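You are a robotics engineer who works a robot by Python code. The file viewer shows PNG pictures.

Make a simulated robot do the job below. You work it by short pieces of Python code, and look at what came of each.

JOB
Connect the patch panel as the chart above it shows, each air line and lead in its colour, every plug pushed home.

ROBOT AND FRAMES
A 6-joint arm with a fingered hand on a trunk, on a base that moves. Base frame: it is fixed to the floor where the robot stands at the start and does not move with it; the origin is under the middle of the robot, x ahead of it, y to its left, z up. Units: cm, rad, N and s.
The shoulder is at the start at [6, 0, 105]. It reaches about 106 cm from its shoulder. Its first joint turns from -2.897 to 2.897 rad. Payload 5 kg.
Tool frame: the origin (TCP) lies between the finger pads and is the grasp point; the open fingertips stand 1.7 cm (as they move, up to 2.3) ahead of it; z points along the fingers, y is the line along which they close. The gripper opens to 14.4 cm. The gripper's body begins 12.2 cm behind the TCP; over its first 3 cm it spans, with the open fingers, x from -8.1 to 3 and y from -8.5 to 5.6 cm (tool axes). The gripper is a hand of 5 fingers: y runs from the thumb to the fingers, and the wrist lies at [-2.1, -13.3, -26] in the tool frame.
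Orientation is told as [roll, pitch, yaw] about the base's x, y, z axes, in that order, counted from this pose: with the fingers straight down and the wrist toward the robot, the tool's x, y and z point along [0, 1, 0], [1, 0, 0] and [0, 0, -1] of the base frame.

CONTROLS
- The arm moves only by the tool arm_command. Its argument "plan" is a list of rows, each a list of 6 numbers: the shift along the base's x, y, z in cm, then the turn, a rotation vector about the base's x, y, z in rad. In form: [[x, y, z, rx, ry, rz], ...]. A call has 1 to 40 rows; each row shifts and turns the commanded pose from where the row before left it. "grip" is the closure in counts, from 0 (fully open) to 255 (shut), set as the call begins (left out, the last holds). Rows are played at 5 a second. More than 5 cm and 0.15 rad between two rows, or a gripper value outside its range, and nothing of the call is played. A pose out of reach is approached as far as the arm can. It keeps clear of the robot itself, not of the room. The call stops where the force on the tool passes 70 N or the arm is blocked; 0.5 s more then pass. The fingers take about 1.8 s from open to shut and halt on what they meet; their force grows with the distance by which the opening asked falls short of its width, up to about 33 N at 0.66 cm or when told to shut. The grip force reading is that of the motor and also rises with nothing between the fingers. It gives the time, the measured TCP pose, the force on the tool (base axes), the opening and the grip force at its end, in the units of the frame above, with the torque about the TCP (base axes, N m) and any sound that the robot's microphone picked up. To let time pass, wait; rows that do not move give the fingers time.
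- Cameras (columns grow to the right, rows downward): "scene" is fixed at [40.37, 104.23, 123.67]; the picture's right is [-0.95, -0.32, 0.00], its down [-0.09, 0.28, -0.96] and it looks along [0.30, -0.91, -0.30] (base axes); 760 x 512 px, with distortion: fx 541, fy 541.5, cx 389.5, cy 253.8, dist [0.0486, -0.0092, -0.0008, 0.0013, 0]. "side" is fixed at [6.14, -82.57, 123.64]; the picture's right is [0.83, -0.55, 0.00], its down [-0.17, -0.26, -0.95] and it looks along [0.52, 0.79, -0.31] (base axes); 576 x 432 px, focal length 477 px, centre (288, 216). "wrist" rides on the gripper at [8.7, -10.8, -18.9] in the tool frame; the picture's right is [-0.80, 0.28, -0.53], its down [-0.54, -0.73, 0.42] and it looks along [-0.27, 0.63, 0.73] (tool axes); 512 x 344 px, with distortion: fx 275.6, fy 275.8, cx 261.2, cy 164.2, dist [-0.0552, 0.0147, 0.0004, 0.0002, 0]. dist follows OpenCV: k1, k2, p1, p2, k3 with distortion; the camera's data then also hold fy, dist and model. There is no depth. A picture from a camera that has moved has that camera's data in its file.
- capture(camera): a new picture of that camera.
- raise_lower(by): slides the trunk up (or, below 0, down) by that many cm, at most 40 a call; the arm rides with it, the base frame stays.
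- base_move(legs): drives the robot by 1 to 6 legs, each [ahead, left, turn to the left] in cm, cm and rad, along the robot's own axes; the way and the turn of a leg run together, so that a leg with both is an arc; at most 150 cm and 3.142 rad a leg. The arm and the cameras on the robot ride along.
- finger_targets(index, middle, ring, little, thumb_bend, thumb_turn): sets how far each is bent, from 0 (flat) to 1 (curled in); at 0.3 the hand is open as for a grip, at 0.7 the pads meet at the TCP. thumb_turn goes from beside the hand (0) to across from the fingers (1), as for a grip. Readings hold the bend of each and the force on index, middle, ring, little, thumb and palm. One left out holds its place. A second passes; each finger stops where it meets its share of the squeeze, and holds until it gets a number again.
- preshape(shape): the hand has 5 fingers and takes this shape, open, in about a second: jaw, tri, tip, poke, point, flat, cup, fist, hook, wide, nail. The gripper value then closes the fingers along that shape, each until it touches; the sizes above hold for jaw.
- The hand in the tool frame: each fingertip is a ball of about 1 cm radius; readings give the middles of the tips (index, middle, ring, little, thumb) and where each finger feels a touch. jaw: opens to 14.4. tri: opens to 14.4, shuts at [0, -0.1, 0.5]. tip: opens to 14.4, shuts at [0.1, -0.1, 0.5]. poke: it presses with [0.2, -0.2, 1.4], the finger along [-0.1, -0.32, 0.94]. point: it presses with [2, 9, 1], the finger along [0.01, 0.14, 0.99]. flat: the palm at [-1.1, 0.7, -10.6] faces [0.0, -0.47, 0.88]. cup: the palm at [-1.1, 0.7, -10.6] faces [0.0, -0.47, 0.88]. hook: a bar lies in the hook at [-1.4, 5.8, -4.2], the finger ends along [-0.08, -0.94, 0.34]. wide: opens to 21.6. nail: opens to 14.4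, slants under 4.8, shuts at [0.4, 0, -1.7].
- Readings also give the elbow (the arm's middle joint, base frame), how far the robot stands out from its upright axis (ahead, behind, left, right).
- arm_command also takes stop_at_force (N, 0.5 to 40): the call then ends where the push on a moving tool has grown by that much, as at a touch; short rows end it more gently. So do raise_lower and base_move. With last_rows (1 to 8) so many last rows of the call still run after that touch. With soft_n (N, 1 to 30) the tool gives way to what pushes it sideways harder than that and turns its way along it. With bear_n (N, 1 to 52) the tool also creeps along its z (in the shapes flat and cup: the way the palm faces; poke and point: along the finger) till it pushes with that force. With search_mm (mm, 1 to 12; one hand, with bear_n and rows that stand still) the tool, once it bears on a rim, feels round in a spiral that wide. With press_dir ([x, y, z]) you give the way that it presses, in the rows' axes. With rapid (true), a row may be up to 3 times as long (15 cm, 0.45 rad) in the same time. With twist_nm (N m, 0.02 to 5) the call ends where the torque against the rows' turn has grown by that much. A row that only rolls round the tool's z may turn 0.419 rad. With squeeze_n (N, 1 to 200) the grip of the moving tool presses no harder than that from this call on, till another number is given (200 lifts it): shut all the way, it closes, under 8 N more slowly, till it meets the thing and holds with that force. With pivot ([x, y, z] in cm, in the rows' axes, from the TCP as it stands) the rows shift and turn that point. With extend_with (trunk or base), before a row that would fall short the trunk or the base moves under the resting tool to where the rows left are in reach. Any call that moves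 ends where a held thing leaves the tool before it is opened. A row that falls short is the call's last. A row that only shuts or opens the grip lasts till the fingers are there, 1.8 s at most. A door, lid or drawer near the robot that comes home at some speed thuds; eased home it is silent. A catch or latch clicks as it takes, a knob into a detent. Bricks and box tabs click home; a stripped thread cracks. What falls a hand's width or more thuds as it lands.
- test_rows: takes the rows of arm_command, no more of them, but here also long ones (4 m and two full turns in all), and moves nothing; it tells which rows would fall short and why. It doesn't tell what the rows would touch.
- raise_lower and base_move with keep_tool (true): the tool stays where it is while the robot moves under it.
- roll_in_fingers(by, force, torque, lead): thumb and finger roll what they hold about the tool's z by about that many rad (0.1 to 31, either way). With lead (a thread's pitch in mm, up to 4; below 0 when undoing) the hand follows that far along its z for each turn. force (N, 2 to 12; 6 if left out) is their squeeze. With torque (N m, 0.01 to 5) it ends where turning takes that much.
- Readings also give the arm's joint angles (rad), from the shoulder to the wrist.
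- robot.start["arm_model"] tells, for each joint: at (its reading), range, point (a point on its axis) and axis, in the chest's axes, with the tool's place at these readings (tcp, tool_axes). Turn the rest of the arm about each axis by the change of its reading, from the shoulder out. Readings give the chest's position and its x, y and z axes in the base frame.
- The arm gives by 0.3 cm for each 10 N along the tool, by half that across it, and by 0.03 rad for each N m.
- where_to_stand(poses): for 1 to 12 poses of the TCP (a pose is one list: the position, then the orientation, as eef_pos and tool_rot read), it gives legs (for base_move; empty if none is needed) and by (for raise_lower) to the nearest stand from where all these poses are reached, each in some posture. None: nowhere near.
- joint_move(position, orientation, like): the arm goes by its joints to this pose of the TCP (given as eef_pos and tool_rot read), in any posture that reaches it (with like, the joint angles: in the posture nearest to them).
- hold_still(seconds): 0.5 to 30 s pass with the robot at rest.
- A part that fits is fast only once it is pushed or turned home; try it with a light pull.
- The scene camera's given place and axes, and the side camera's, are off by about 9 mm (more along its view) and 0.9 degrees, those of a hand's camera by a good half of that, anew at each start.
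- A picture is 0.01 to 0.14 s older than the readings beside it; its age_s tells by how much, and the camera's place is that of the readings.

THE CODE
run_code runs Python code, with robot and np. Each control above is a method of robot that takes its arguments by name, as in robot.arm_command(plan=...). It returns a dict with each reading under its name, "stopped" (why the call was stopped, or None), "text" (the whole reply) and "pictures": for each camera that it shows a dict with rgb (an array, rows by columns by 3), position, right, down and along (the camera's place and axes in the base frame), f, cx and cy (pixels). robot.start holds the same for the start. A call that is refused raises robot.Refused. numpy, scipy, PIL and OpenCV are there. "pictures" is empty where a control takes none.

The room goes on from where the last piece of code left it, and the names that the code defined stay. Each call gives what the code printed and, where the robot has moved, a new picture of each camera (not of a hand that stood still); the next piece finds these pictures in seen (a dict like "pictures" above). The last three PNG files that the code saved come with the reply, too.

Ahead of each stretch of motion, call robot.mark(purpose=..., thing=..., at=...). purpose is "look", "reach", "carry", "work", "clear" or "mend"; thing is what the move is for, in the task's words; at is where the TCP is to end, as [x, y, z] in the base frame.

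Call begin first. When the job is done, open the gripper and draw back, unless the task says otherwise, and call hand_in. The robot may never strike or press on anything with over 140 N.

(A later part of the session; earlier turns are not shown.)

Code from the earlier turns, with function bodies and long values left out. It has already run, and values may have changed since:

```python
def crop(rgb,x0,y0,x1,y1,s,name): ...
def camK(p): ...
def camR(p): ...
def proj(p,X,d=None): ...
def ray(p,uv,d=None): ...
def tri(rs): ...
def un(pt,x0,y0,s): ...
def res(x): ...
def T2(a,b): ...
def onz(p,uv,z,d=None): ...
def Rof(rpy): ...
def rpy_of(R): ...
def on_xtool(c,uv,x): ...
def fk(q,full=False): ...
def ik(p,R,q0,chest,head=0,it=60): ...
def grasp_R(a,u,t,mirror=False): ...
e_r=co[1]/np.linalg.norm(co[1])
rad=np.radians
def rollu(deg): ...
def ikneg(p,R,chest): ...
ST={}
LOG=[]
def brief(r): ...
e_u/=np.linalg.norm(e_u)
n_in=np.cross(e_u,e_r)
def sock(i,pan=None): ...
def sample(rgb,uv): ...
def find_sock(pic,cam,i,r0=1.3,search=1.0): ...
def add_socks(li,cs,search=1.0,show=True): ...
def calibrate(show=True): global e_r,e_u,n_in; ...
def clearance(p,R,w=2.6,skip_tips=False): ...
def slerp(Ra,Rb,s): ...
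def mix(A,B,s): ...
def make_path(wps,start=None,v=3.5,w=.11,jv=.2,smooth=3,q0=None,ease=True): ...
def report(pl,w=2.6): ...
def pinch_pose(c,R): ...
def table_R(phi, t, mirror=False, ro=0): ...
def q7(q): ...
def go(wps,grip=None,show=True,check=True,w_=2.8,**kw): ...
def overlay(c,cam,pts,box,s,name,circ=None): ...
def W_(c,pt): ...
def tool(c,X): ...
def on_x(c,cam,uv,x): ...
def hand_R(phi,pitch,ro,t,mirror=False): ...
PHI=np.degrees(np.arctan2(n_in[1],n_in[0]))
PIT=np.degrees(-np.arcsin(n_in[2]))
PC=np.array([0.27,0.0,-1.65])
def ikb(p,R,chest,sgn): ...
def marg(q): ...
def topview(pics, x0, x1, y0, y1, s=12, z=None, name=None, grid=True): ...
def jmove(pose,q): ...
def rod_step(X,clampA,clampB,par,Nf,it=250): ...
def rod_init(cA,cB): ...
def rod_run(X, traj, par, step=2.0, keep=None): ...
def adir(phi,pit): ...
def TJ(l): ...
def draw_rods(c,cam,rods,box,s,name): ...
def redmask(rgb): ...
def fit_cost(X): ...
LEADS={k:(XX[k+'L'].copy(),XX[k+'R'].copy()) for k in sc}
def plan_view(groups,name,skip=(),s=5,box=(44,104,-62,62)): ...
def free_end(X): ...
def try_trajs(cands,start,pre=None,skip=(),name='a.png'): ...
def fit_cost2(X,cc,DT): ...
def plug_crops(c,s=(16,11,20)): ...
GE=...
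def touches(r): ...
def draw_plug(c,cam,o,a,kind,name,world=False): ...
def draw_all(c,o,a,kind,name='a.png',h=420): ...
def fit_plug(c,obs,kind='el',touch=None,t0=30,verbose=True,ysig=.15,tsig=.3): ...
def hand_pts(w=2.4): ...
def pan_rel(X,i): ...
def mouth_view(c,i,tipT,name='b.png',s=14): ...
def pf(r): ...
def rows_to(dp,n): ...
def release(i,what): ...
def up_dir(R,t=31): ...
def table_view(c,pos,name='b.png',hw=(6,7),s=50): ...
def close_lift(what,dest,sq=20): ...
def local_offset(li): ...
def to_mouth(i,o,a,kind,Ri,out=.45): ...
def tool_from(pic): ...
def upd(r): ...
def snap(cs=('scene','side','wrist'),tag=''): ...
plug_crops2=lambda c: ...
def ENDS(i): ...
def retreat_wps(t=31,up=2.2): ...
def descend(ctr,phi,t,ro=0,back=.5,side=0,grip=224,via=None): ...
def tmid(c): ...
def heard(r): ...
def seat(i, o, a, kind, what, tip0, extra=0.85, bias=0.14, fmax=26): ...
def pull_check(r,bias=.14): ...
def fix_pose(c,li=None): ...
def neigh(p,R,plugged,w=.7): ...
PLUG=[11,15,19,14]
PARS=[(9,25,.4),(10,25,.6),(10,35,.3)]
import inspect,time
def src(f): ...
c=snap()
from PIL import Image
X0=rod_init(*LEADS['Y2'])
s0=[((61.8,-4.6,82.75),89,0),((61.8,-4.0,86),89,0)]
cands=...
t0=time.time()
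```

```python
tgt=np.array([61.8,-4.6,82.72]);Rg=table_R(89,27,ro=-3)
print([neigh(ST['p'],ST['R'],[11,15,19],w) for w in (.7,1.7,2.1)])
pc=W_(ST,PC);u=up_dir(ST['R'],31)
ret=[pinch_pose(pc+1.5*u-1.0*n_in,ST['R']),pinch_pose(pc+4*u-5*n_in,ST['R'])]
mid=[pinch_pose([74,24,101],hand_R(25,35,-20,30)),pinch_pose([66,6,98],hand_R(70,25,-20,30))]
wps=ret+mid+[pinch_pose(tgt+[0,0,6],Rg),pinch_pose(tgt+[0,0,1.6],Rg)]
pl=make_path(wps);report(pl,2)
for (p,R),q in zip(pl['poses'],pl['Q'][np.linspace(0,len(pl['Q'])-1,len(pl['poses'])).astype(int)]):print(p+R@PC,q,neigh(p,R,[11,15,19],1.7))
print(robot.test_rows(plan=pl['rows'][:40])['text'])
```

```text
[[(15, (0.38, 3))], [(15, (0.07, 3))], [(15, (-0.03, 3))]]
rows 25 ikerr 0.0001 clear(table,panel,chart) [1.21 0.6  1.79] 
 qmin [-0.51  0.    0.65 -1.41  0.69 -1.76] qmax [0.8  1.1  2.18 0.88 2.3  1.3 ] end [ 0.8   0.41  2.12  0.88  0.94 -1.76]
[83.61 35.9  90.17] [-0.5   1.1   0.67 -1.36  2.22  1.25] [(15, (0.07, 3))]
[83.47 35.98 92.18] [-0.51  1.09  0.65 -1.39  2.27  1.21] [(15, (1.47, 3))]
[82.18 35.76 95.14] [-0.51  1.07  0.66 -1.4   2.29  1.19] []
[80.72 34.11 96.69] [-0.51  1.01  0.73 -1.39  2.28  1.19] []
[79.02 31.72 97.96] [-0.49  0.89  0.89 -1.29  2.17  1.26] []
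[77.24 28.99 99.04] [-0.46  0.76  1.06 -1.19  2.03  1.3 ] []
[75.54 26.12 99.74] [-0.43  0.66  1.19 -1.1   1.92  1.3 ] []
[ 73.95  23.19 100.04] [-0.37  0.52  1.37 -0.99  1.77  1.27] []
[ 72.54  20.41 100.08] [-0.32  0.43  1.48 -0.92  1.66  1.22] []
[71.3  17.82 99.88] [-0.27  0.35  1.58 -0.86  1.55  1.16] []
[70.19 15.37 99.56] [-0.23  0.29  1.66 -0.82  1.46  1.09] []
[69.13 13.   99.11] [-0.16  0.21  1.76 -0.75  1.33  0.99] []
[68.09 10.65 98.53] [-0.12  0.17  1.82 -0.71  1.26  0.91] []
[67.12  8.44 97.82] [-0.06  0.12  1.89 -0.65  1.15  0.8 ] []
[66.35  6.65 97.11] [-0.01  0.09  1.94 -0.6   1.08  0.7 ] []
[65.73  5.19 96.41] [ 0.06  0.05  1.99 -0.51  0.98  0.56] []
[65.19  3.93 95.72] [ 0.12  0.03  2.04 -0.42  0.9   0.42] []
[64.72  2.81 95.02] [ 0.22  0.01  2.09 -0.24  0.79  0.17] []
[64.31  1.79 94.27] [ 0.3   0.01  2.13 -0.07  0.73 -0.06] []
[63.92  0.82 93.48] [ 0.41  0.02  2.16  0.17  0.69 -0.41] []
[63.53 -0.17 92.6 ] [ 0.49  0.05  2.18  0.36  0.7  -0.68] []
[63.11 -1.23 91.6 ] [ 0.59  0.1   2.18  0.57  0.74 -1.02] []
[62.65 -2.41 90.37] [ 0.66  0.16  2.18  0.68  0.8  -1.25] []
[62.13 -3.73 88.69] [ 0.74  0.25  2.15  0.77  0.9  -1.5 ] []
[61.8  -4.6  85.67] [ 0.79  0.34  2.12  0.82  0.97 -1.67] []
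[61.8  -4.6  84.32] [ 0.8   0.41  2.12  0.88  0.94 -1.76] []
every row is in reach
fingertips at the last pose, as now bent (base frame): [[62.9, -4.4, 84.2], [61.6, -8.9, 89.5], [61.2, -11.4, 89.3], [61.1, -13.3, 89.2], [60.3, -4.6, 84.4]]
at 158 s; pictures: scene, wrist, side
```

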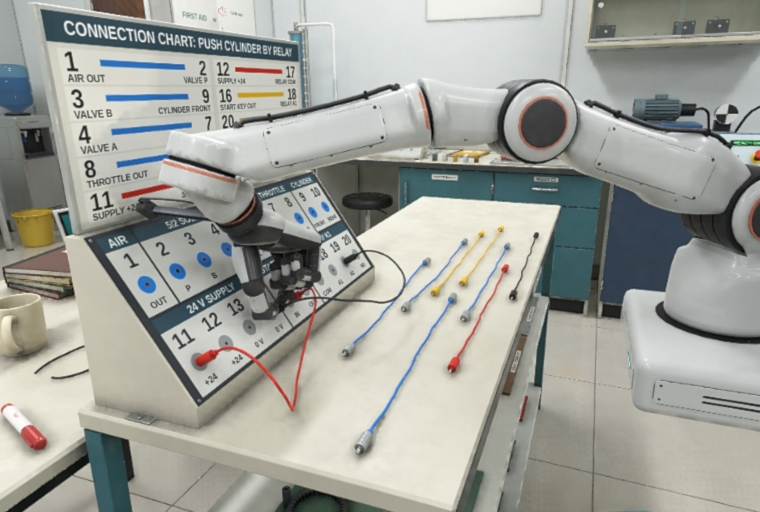

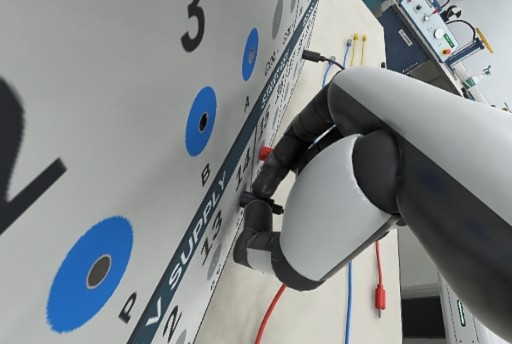

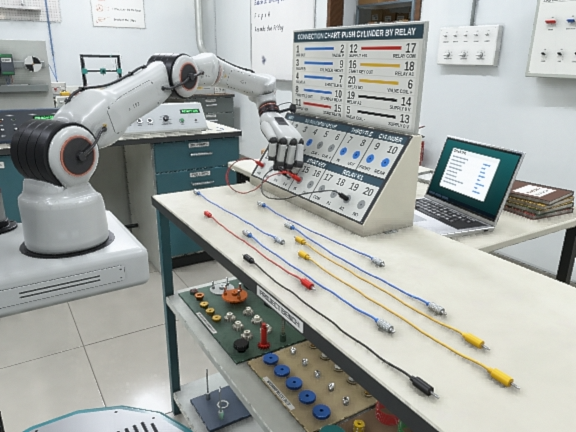

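```python
def release(i,what,grip=217):
    robot.mark(purpose="clear",thing=what,at=[float(x) for x in ST['p']+3*e_u-2*n_in])
    r=upd(robot.arm_command(plan=[[0]*6],grip=grip));print('open',r['width'],r['finger forces'],r['force']);return r
r=release(14,"black lead",221)
robot.mark(purpose="reach",thing="yellow lead",at=[float(x) for x in pinch_pose(tgt+[0,0,.4],Rg)[0]])
r=go(wps,w_=2)
c=snap();table_view(c,tgt)
im=Image.fromarray(c['wrist']['rgb']);im.resize((1024,688),Image.LANCZOS).save('a.png')
```

```text
open 1.99 [0.0, 0.0, 0.0, 0.0, 0.1, 0.0] [0.8, 1.4, 1.3]
rows 25 ikerr 0.0001 clear(table,panel,chart) [1.21 0.65 1.91] 
 qmin [-0.51  0.01  0.66 -1.4   0.69 -1.76] qmax [0.8  1.1  2.19 0.88 2.3  1.31] end [ 0.8   0.41  2.12  0.88  0.94 -1.76]
test: every row is in reach
fingertips at the last pose, as now bent (base frame): [[63.7, -4.5, 84.2], [61.3, -8.4, 88.3], [60.9, -10.9, 88.4], [60.7, -12.8, 88.4], [59.6, -4.6, 84.6]]
t 165.9 p [61.73, -4.16, 82.88] rot [0.477, 0.057, -0.018] F [-1.0, 0.1, 0.5] w 1.99 ff [0.1, 0.1, 0.0, 0.0, 0.0, 0.1] stop None
   > joints allow a turn about the tool's z of: [0.524, -1.222]
   miss [ 0.06 -0.13  0.03] [ 0.25  0.31 -0.08] q [ 0.8   0.41  2.12  0.88  0.94 -1.75]
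at 166 s; pictures: scene, wrist, side, b.png, a.png
```

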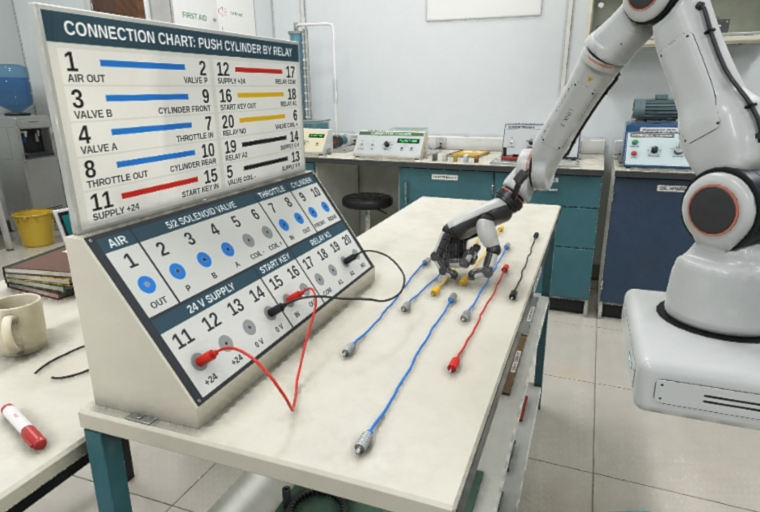

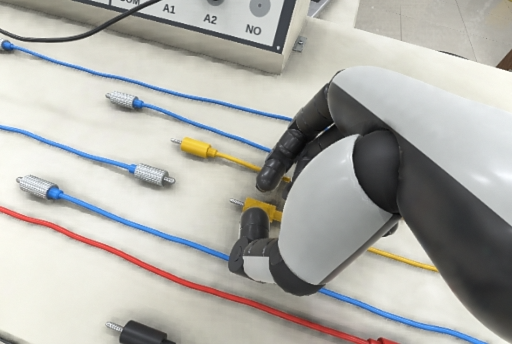

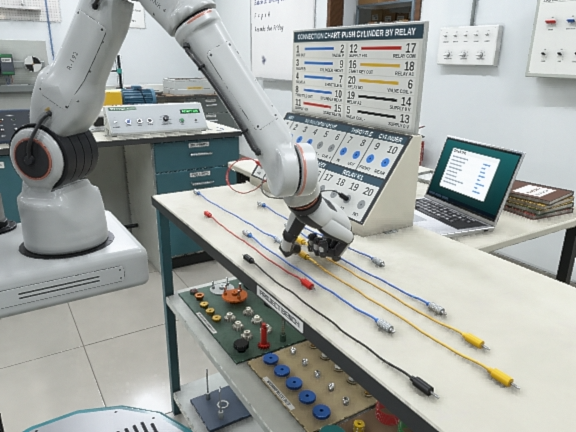

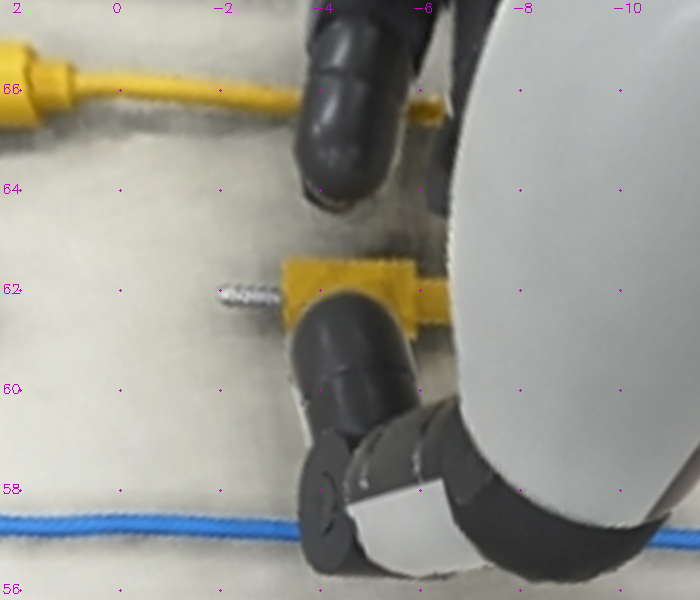

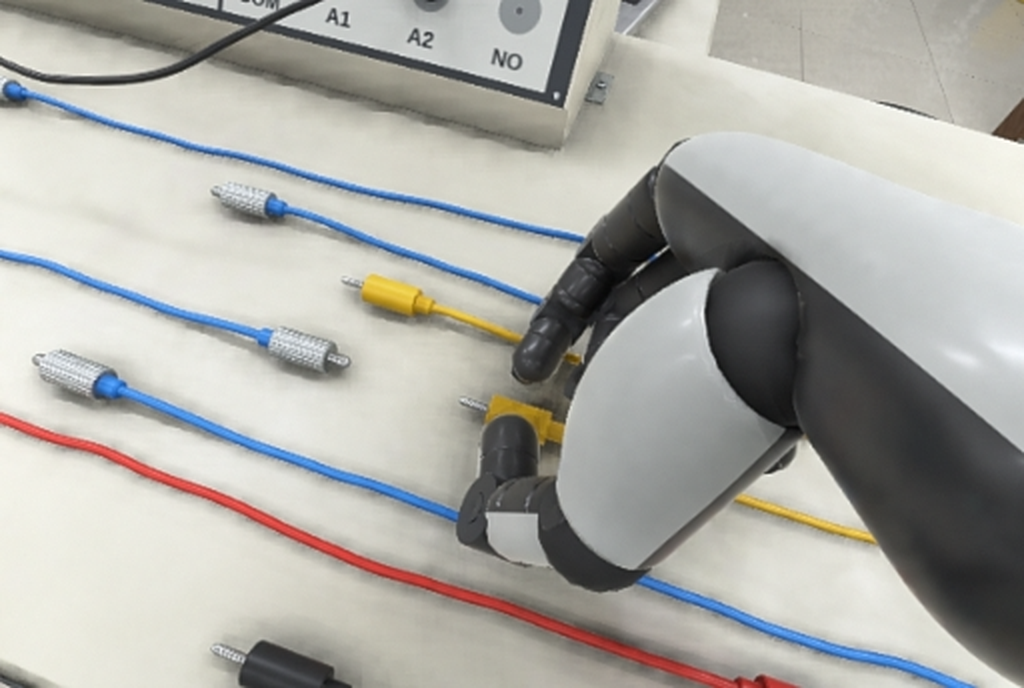

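```python
r=descend([61.84,-4.52],88.5,27,ro=-3,back=.5,grip=None)
z=W_(ST,PC)[2]
if z<83.25:
    ok=close_lift("yellow lead",sock(16));print(ok)
c=snap();plug_crops(c)
```

```text
down [-0.04  0.13  0.01] [-1.0, 0.0, -0.2] [0.1, 0.0, 0.1, 0.0, 0.0, 0.0] None
bear [61.93 -4.96 83.14] [0.7, -0.8, 3.6] [4.1, 0.0, 0.1, 0.0, 0.0, 0.1] [[-0.42, 2.43, -0.8], None, None, None, None]
shut 0.76 [7.0, 0.1, 0.0, 0.0, 7.1, 0.1] [[0.31, 0.67, -1.28], None, None, None, [0.16, -0.67, -1.51]] [61.74 -5.   83.18]
lift 0.68 [7.7, 0.0, 0.0, 0.0, 7.9, 0.0] [[0.34, 0.55, -1.35], None, None, None, [0.33, -0.71, -1.28]] None
True
{'scene': (434, 249, 16), 'wrist': (204, 164, 11), 'side': (282, 229, 20)}
at 171 s; pictures: scene, wrist, side, a.png, b.png, c.png
```

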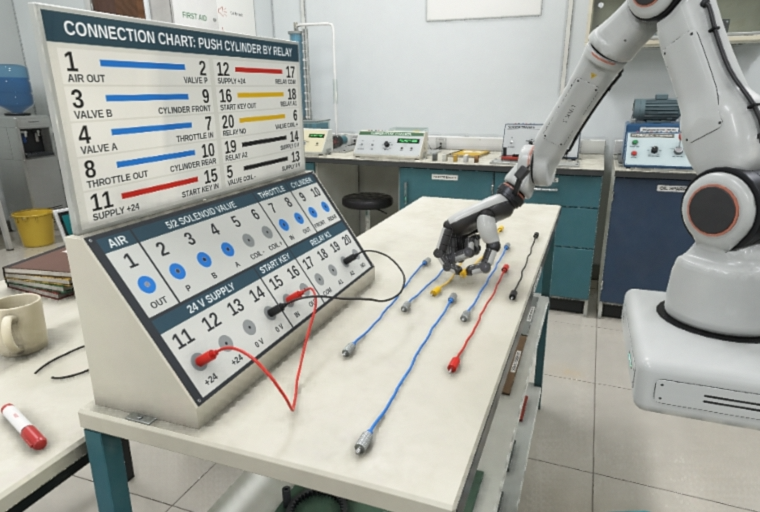

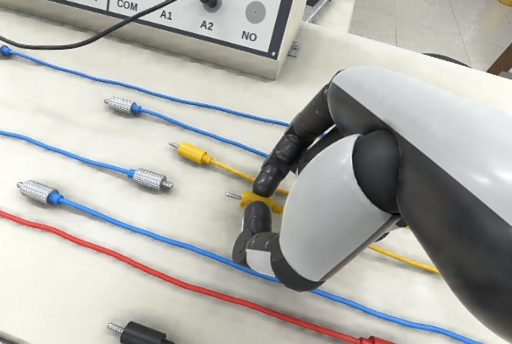

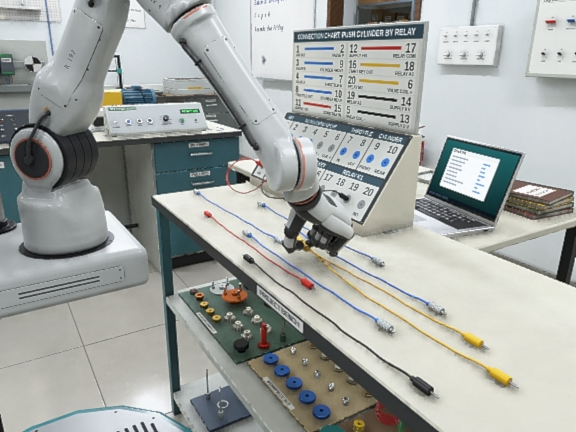

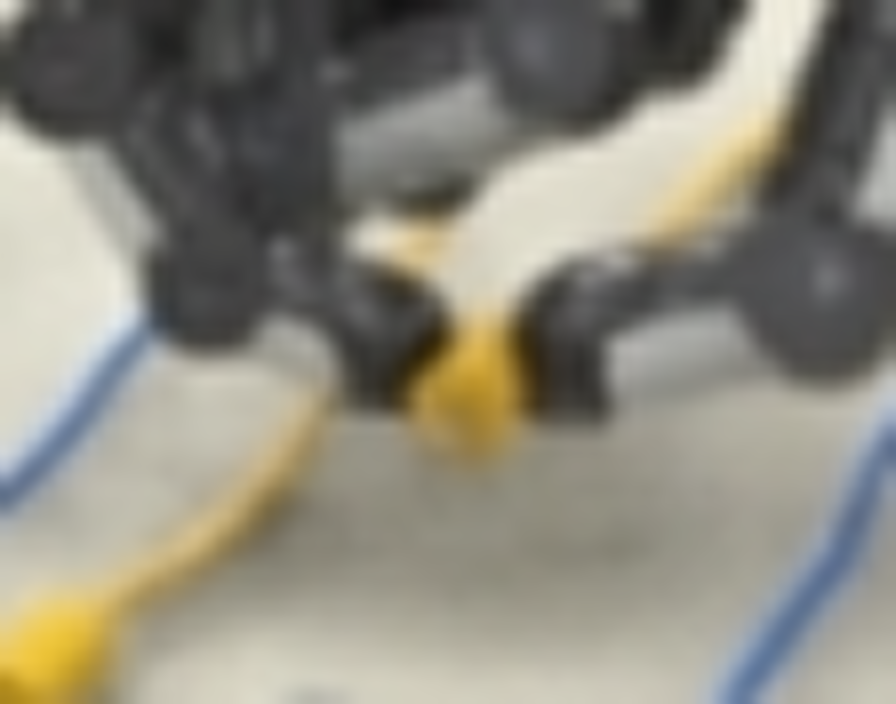

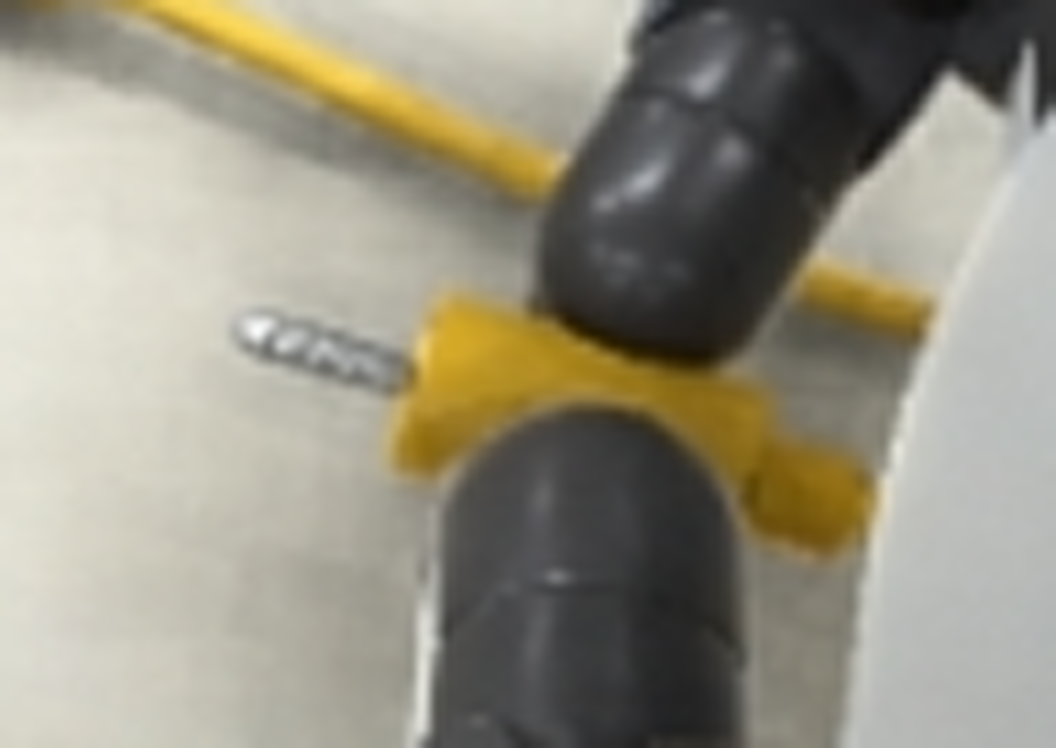

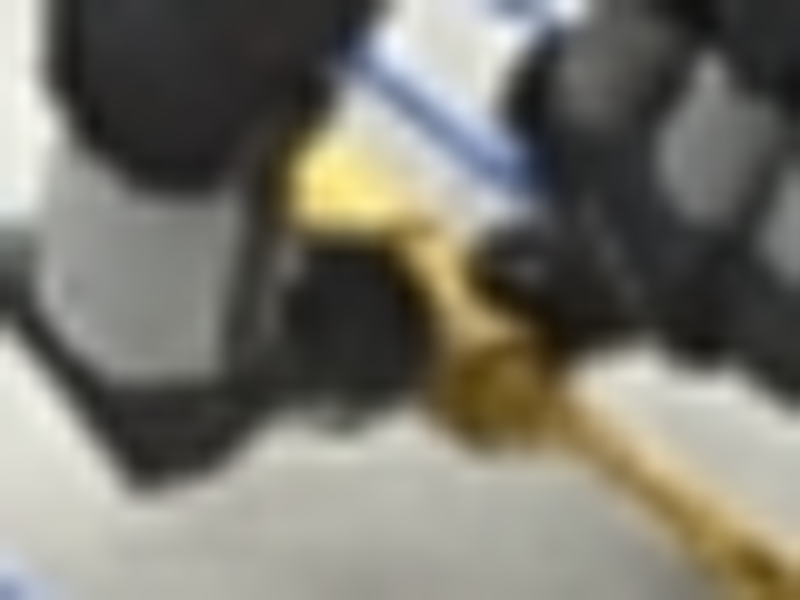

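```python
O0=np.array([.5,-.13,-.98]);A0=np.array([np.cos(rad(25)),-.03,np.sin(rad(25))]);A0/=np.linalg.norm(A0)
def path_traj(pl):
    out=[]
    for p,R in pl['poses']:
        a=R@A0;out.append((p+R@O0,np.degrees(np.arctan2(a[1],a[0])),-np.degrees(np.arcsin(a[2]))))
    return out
def qlist(pl):
    for (p,R),q in zip(pl['poses'],pl['Q'][np.linspace(0,len(pl['Q'])-1,len(pl['poses'])).astype(int)]):print(p+R@PC,q)
Ri=hand_R(PHI,PIT,-12,30)
def mk(pts):return [pinch_pose(p,hand_R(*h,30)) for p,h in pts]+[pinch_pose(sock(16)-5.2*n_in,Ri)]
W1=mk([((61.3,2,92),(82,12,-14)),((61,18,99),(68,25,-20)),((63,31,101),(45,30,-18)),((73,28,99),(10,35,-14))])
W2=mk([((61.3,2,92),(82,12,-14)),((61,16,99),(68,25,-20)),((64,28,101),(45,30,-18)),((74,27,99),(10,35,-14))])
pls=[make_path(w,v=3.2) for w in (W1,W2)]
for pl in pls:report(pl,1)
try_trajs([s0[:1]+path_traj(pl)+ENDS(16)[1:] for pl in pls],X0,skip=('Y2',))
```

```text
rows 25 ikerr 0.0000 clear(table,panel,chart) [2.1  4.06 3.39] 
 qmin [-0.45 -0.16  1.21 -0.95  0.68 -1.73] qmax [0.8  0.74 2.29 0.87 1.81 1.5 ] end [-0.3   0.74  1.21 -0.95  1.81  1.5 ]
rows 24 ikerr 0.0000 clear(table,panel,chart) [2.1  4.06 3.39] 
 qmin [-0.4  -0.16  1.21 -0.95  0.68 -1.73] qmax [0.8  0.74 2.28 0.87 1.81 1.5 ] end [-0.3   0.74  1.21 -0.95  1.81  1.5 ]
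[ 60.07  -8.9   82.7  -92.12] [ 60.49  -9.78  82.7  -93.19] [ 60.29  -8.87  82.69 -92.15] 
[ 60.32 -10.39  82.7  -96.4 ] [ 60.74 -11.24  82.7  -97.96] [ 60.37 -10.21  82.69 -96.94]
at 171 s; pictures: a.png
```

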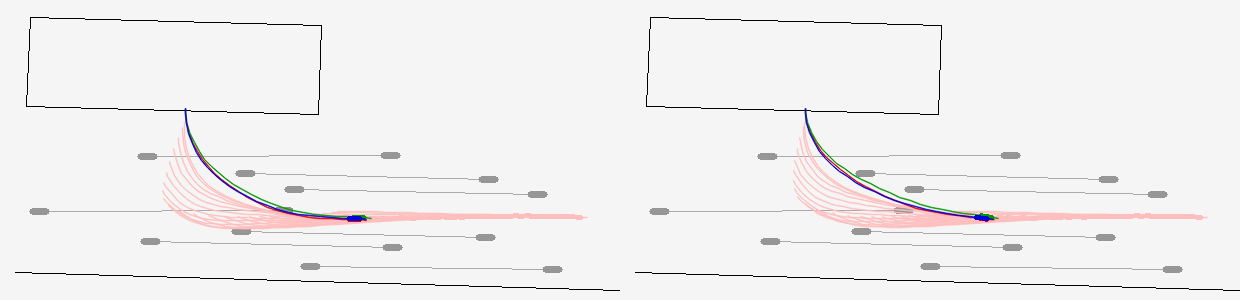

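```python
W1=mk([((62.3,2,92),(82,12,-14)),((62.5,18,99),(68,25,-20)),((64.3,31,101),(45,30,-18)),((73.5,28,99),(10,35,-14))])
r=go(W1,v=3.2,w_=1)
c=snap();add_socks(len(LOG)-1,['wrist']);fix_pose(c);plug_crops(c)
```

```text
rows 25 ikerr 0.0000 clear(table,panel,chart) [2.1  4.06 3.39] 
 qmin [-0.44 -0.12  1.21 -0.95  0.67 -1.73] qmax [0.8  0.74 2.26 0.87 1.81 1.5 ] end [-0.3   0.74  1.21 -0.95  1.81  1.5 ]
test: every row is in reach
fingertips at the last pose, as now bent (base frame): [[80.1, 23.7, 91.4], [79.1, 24.2, 98.5], [77.0, 24.6, 99.6], [75.3, 24.9, 100.5], [80.3, 26.4, 92.0]]
t 177.4 p [79.73, 25.33, 90.01] rot [-0.096, 0.169, -1.709] F [0.5, -0.2, -0.8] w 0.46 ff [8.3, 0.1, 0.0, 0.0, 8.1, 0.0] stop None
   > touch: [[0.2, 0.47, -1.32], -, -, -, [0.31, -0.66, -1.25]]
   > joints allow a turn about the tool's z of: [0.698, -1.396]
   miss [-0.03  0.16 -0.03] [-0.05 -0.15  0.41] q [-0.3   0.73  1.23 -0.95  1.79  1.51]
46 wrist 5:(-0.06,0.19,r1.28) 6:(-0.07,0.19,r1.28) 15:(-0.06,0.20,r1.29) 16:(-0.08,0.25,r1.27) 17:(-0.13,0.26,r1.26) 18:(-0.20,0.29,r1.25)
pose fix [ 0.05 -0.15  0.03] [-0.04  0.01 -0.02] cost 1.8 n 6
{'scene': (294, 258, 16), 'wrist': (204, 164, 11), 'side': (278, 163, 20)}
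at 177 s; pictures: scene, wrist, side, a.png, b.png, c.png
```

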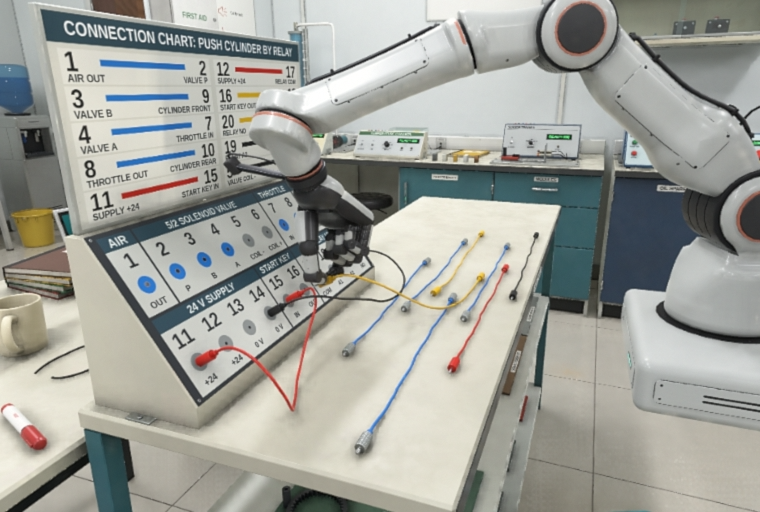

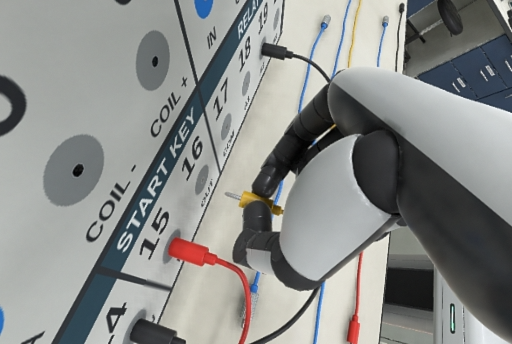

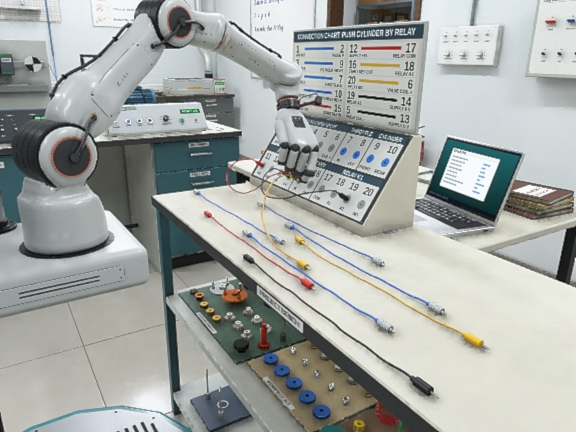

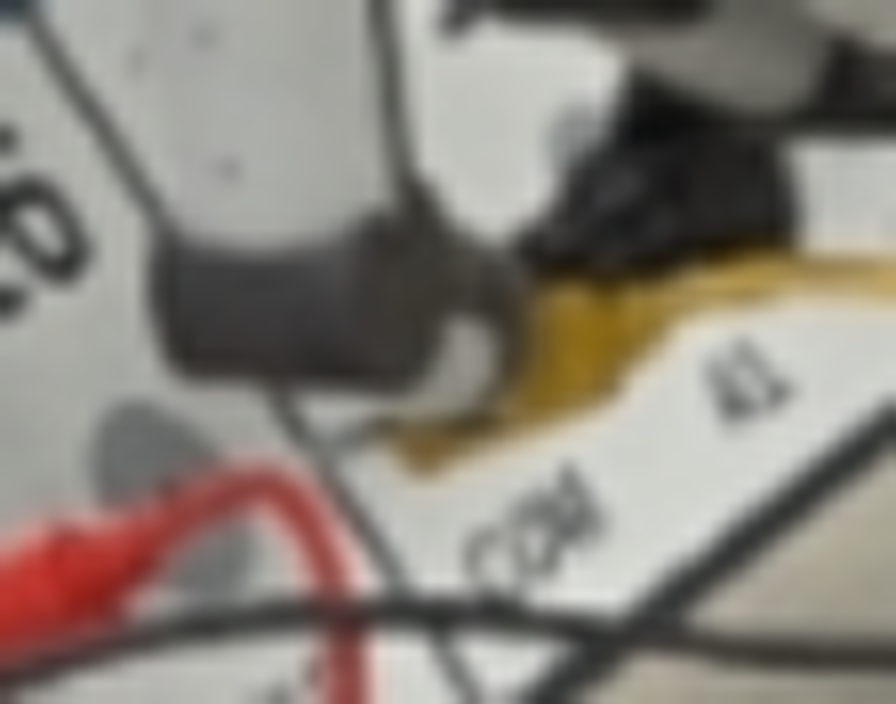

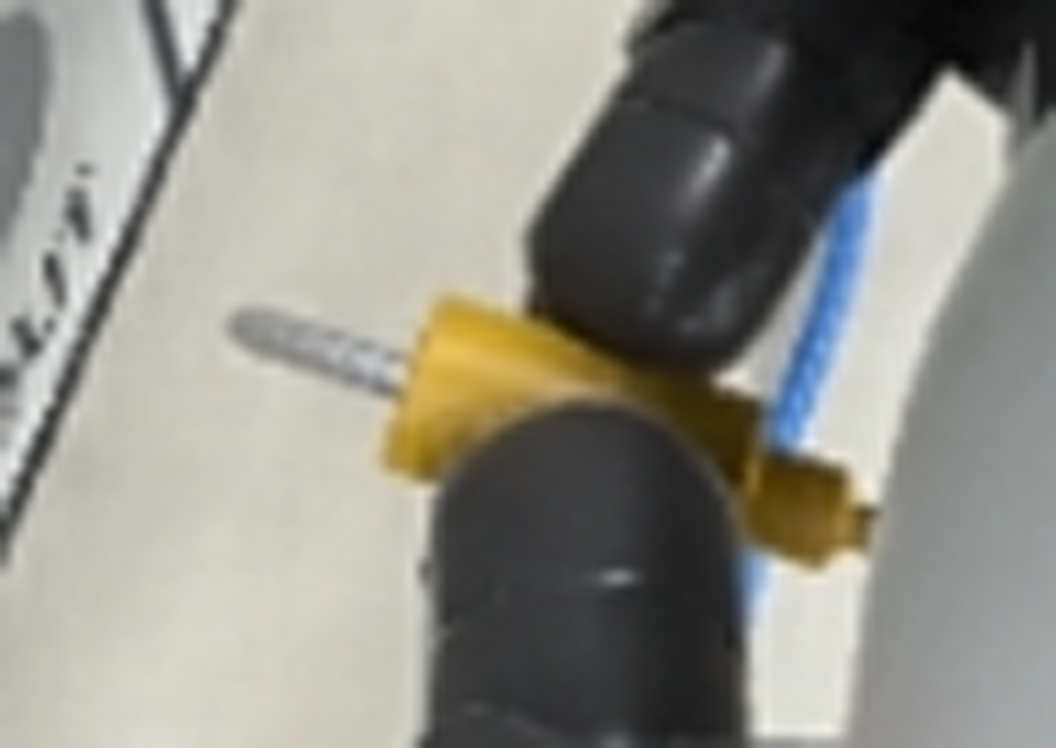

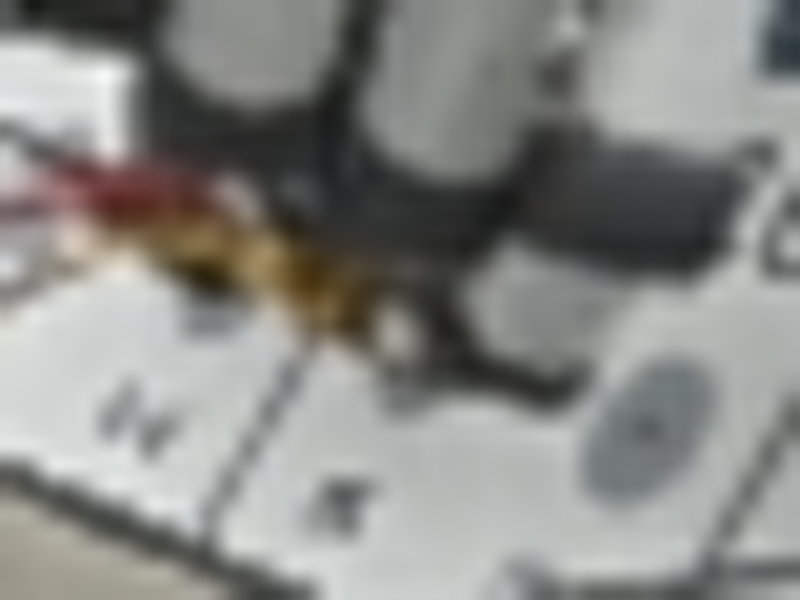

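```python
obs=[('wrist','tip',(226,323),.3),('wrist','front',(405,378),.6),('wrist','rear',(742,482),.8),('wrist','rel',(835,520),.8),('wrist','r',(470,303),.4),('wrist','r',(410,474),.4),('wrist','r',(745,396),.5),
('scene','r',(440,474),.4),('scene','r',(600,405),.4),('scene','ax',(355,437),.6),('scene','ax',(700,290),.8)]
o,a=fit_plug(c,obs,'el',touch=tmid(c),t0=25);draw_all(c,o,a,'el')
for ro in (-8,-12,-15):
    Rr=hand_R(PHI,PIT,ro,30);p=sock(16)-1.31*n_in-Rr@o;print(ro,neigh(p,Rr,PLUG),neigh(p,Rr,PLUG,2.0),clearance(p,Rr,.7,True)[0])
```

```text
centre [ 0.45 -0.11 -0.9 ] t 22.9 yaw -2.6 tip [ 2.89 -0.23  0.13] sd [0.02 0.03 0.04 1.52 1.08] cost 3.4
-8 [(15, (0.4, 14))] [(15, (0.24, 14))] [7.18 0.69 0.65]
-12 [(15, (0.74, 14))] [(15, (0.62, 14))] [6.96 0.7  0.33]
-15 [(15, (0.99, 14))] [(15, (0.91, 14))] [6.78 0.7  0.14]
at 177 s; pictures: a.png
```

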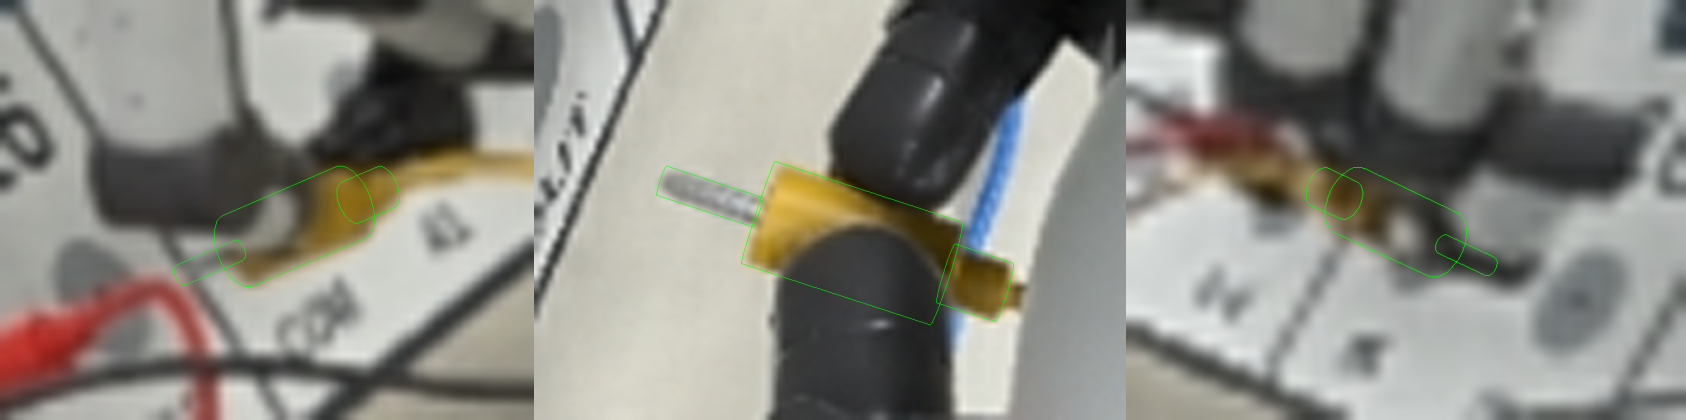

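```python
c,tipT=to_mouth(16,o,a,'el',hand_R(PHI,PIT,-11,30),out=.5)
```

```text
home clearance (array([7.02, 0.7 , 0.41]), (np.int64(2), np.int64(2), np.int64(56))) misalign 7.5
tip [0.11 0.07 0.38] None [-0.7, 0.0, -0.2]
(198, 166, 12)
at 179 s; pictures: scene, wrist, side, b.png
```

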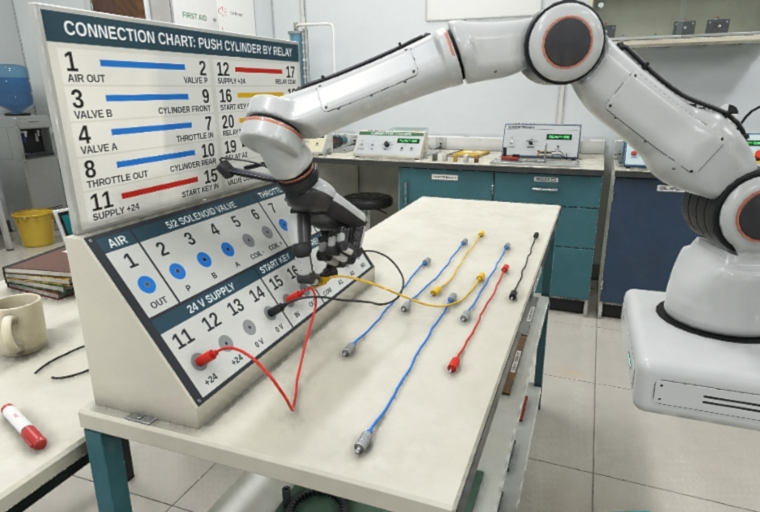

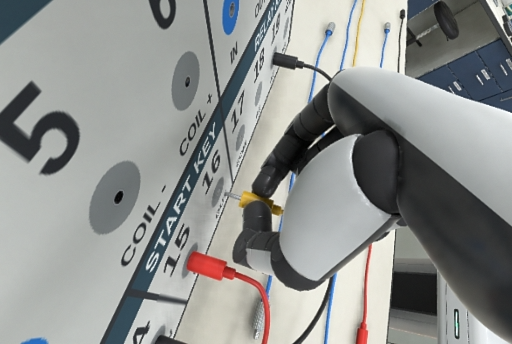

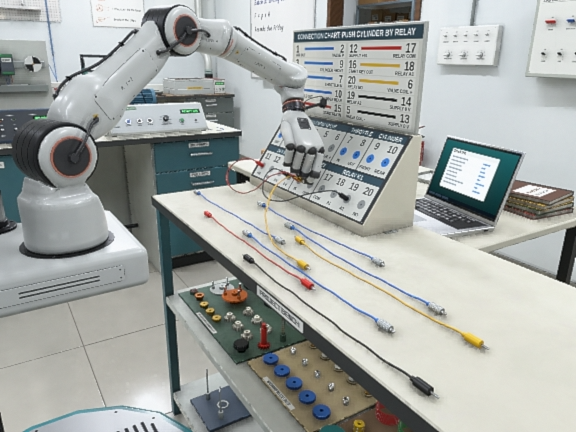

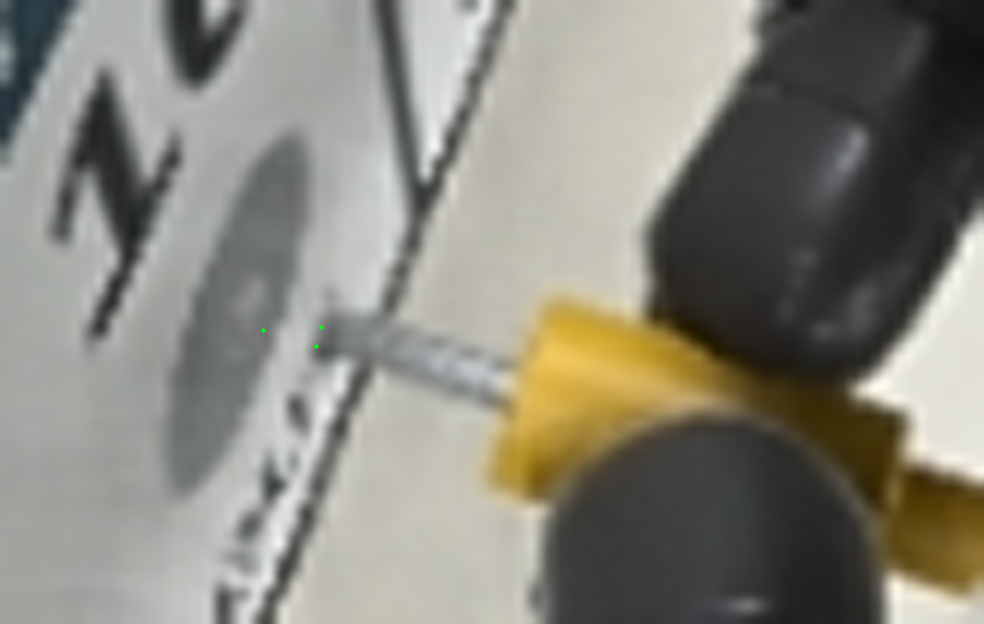

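```python
ok,r=seat(16,o,a,'el',"yellow lead",[0,0,.5])
if ok:r=pull_check(r)
c=snap();mouth_view(c,16,tipT,s=12)
```

```text
entered: tip [-0.01  0.1  -0.34] F [-0.97 -0.54  1.12] None
t 182.5 p [83.12, 24.99, 88.51] rot [-0.099, 0.155, -1.717] F [-15.2, -1.6, 8.9] w 0.32 ff [32.1, 0.1, 0.1, 0.1, 30.8, 0.0] stop None
   > mean force: [-14.99, -1.62, 9.27]
   > touch: [[0.32, 0.58, -0.97], -, -, -, [0.18, -0.63, -1.08]]
   > joints allow a turn about the tool's z of: [0.349, -1.396]
   > heard: snap
centre [0.19 0.07 0.9 ] F [ 1.99 -0.98 17.56]
pull [-0.4   1.58 -1.82] []
(198, 166, 12)
at 184 s; pictures: scene, wrist, side, b.png
```

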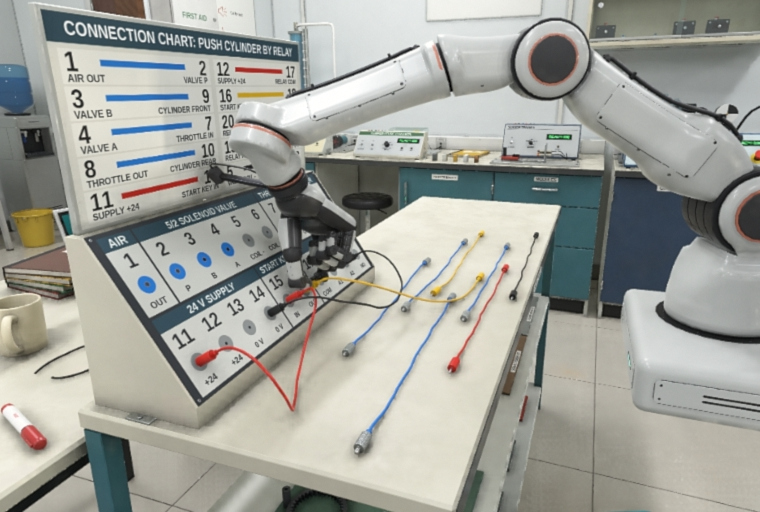

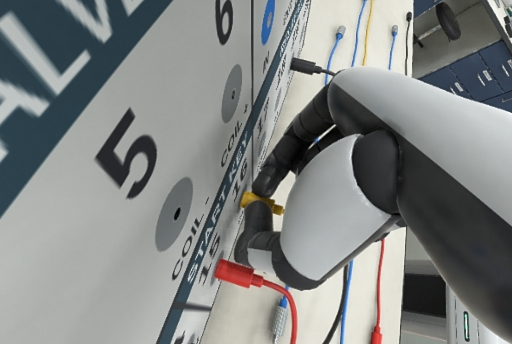

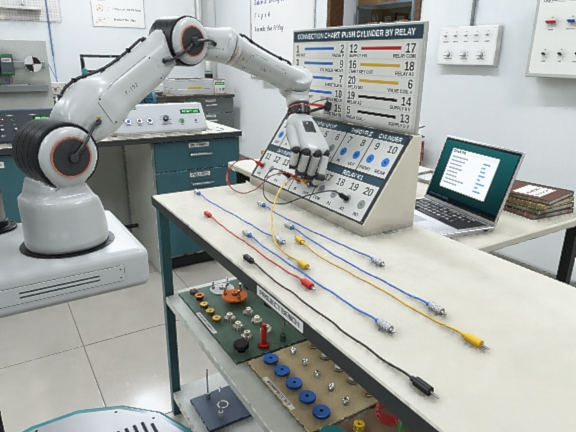

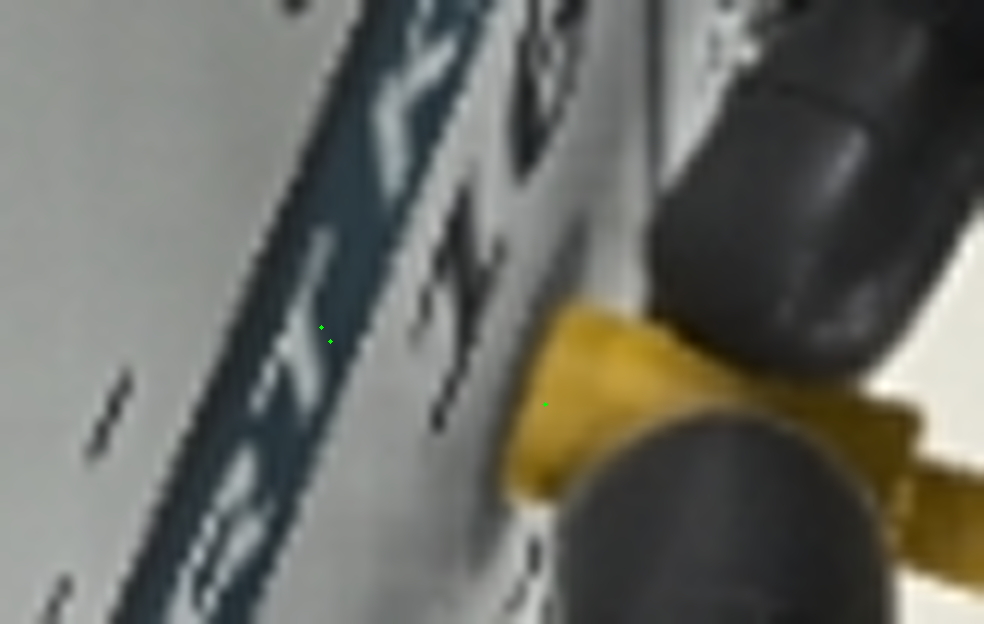

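```python
PLUG.append(16)
topview([(c['side'],'side')],52,74,-24,12,s=24,z=82.73,name='a.png')
topview([(c['scene'],'scene')],52,74,-24,12,s=24,z=82.73,name='b.png')
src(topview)
```

```text
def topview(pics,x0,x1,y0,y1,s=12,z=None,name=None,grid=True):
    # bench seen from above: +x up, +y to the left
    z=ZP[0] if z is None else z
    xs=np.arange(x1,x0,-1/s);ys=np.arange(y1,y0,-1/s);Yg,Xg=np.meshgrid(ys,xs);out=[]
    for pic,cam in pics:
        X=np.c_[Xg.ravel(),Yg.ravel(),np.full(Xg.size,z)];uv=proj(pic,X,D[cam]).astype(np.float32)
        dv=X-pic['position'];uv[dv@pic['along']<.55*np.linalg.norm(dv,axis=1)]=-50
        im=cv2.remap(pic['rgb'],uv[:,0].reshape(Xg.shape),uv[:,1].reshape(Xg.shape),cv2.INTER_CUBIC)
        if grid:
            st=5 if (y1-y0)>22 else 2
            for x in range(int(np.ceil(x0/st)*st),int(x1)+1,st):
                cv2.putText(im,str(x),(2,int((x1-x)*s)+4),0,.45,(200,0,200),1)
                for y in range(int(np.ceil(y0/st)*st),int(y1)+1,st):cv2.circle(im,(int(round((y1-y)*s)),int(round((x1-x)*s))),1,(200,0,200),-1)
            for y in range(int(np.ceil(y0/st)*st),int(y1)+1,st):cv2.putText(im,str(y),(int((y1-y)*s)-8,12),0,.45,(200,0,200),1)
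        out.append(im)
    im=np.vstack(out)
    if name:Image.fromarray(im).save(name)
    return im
at 184 s; pictures: a.png, b.png
```

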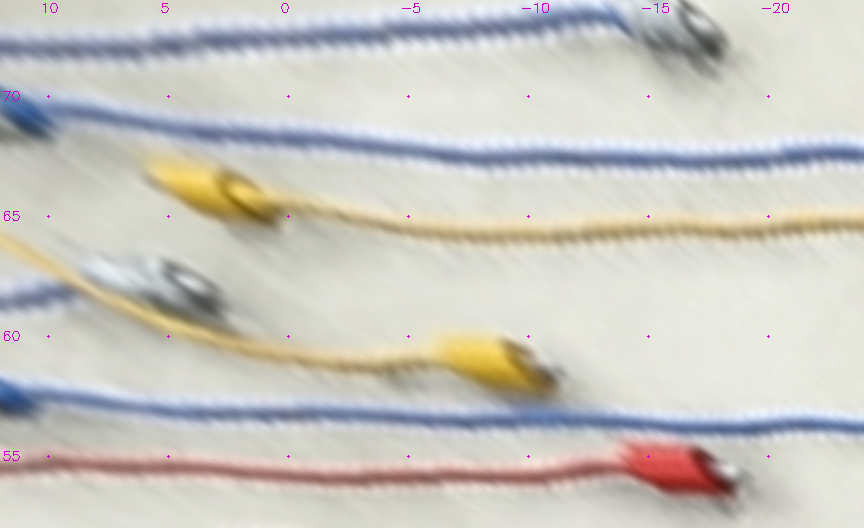

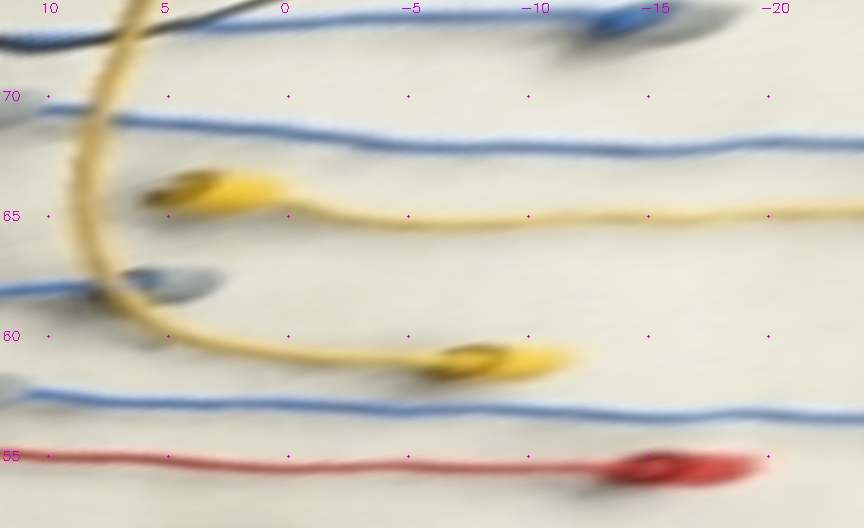

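```python
tgt=np.array([59.05,-8.4,82.72]);Rg=table_R(-89,27,ro=2)
wps=retreat_wps(up=1.8)+[pinch_pose([71,12,100],hand_R(-35,25,-6,30)),pinch_pose(tgt+[0,0,7],Rg),pinch_pose(tgt+[0,0,1.6],Rg)]
pl=make_path(wps);report(pl,2);print([neigh(p,R,[15,19],2) for p,R in pl['poses'][:6]]);print(robot.test_rows(plan=pl['rows'])['text'])
```

```text
rows 18 ikerr 0.0001 clear(table,panel,chart) [ 1.28  0.47 -0.17] 
 qmin [-0.29  0.41  1.02 -1.07  1.73  1.37] qmax [ 0.17  0.86  1.75 -1.    1.94  2.83] end [ 0.17  0.65  1.75 -1.02  1.73  2.83]
[[(15, (0.61, 14))], [], [], [], [], []]
every row is in reach
fingertips at the last pose, as now bent (base frame): [[57.7, -8.7, 84.4], [59.3, -4.0, 89.6], [59.5, -1.5, 89.3], [59.7, 0.4, 89.2], [60.3, -8.2, 84.3]]
at 184 s; pictures: scene, wrist, side
```

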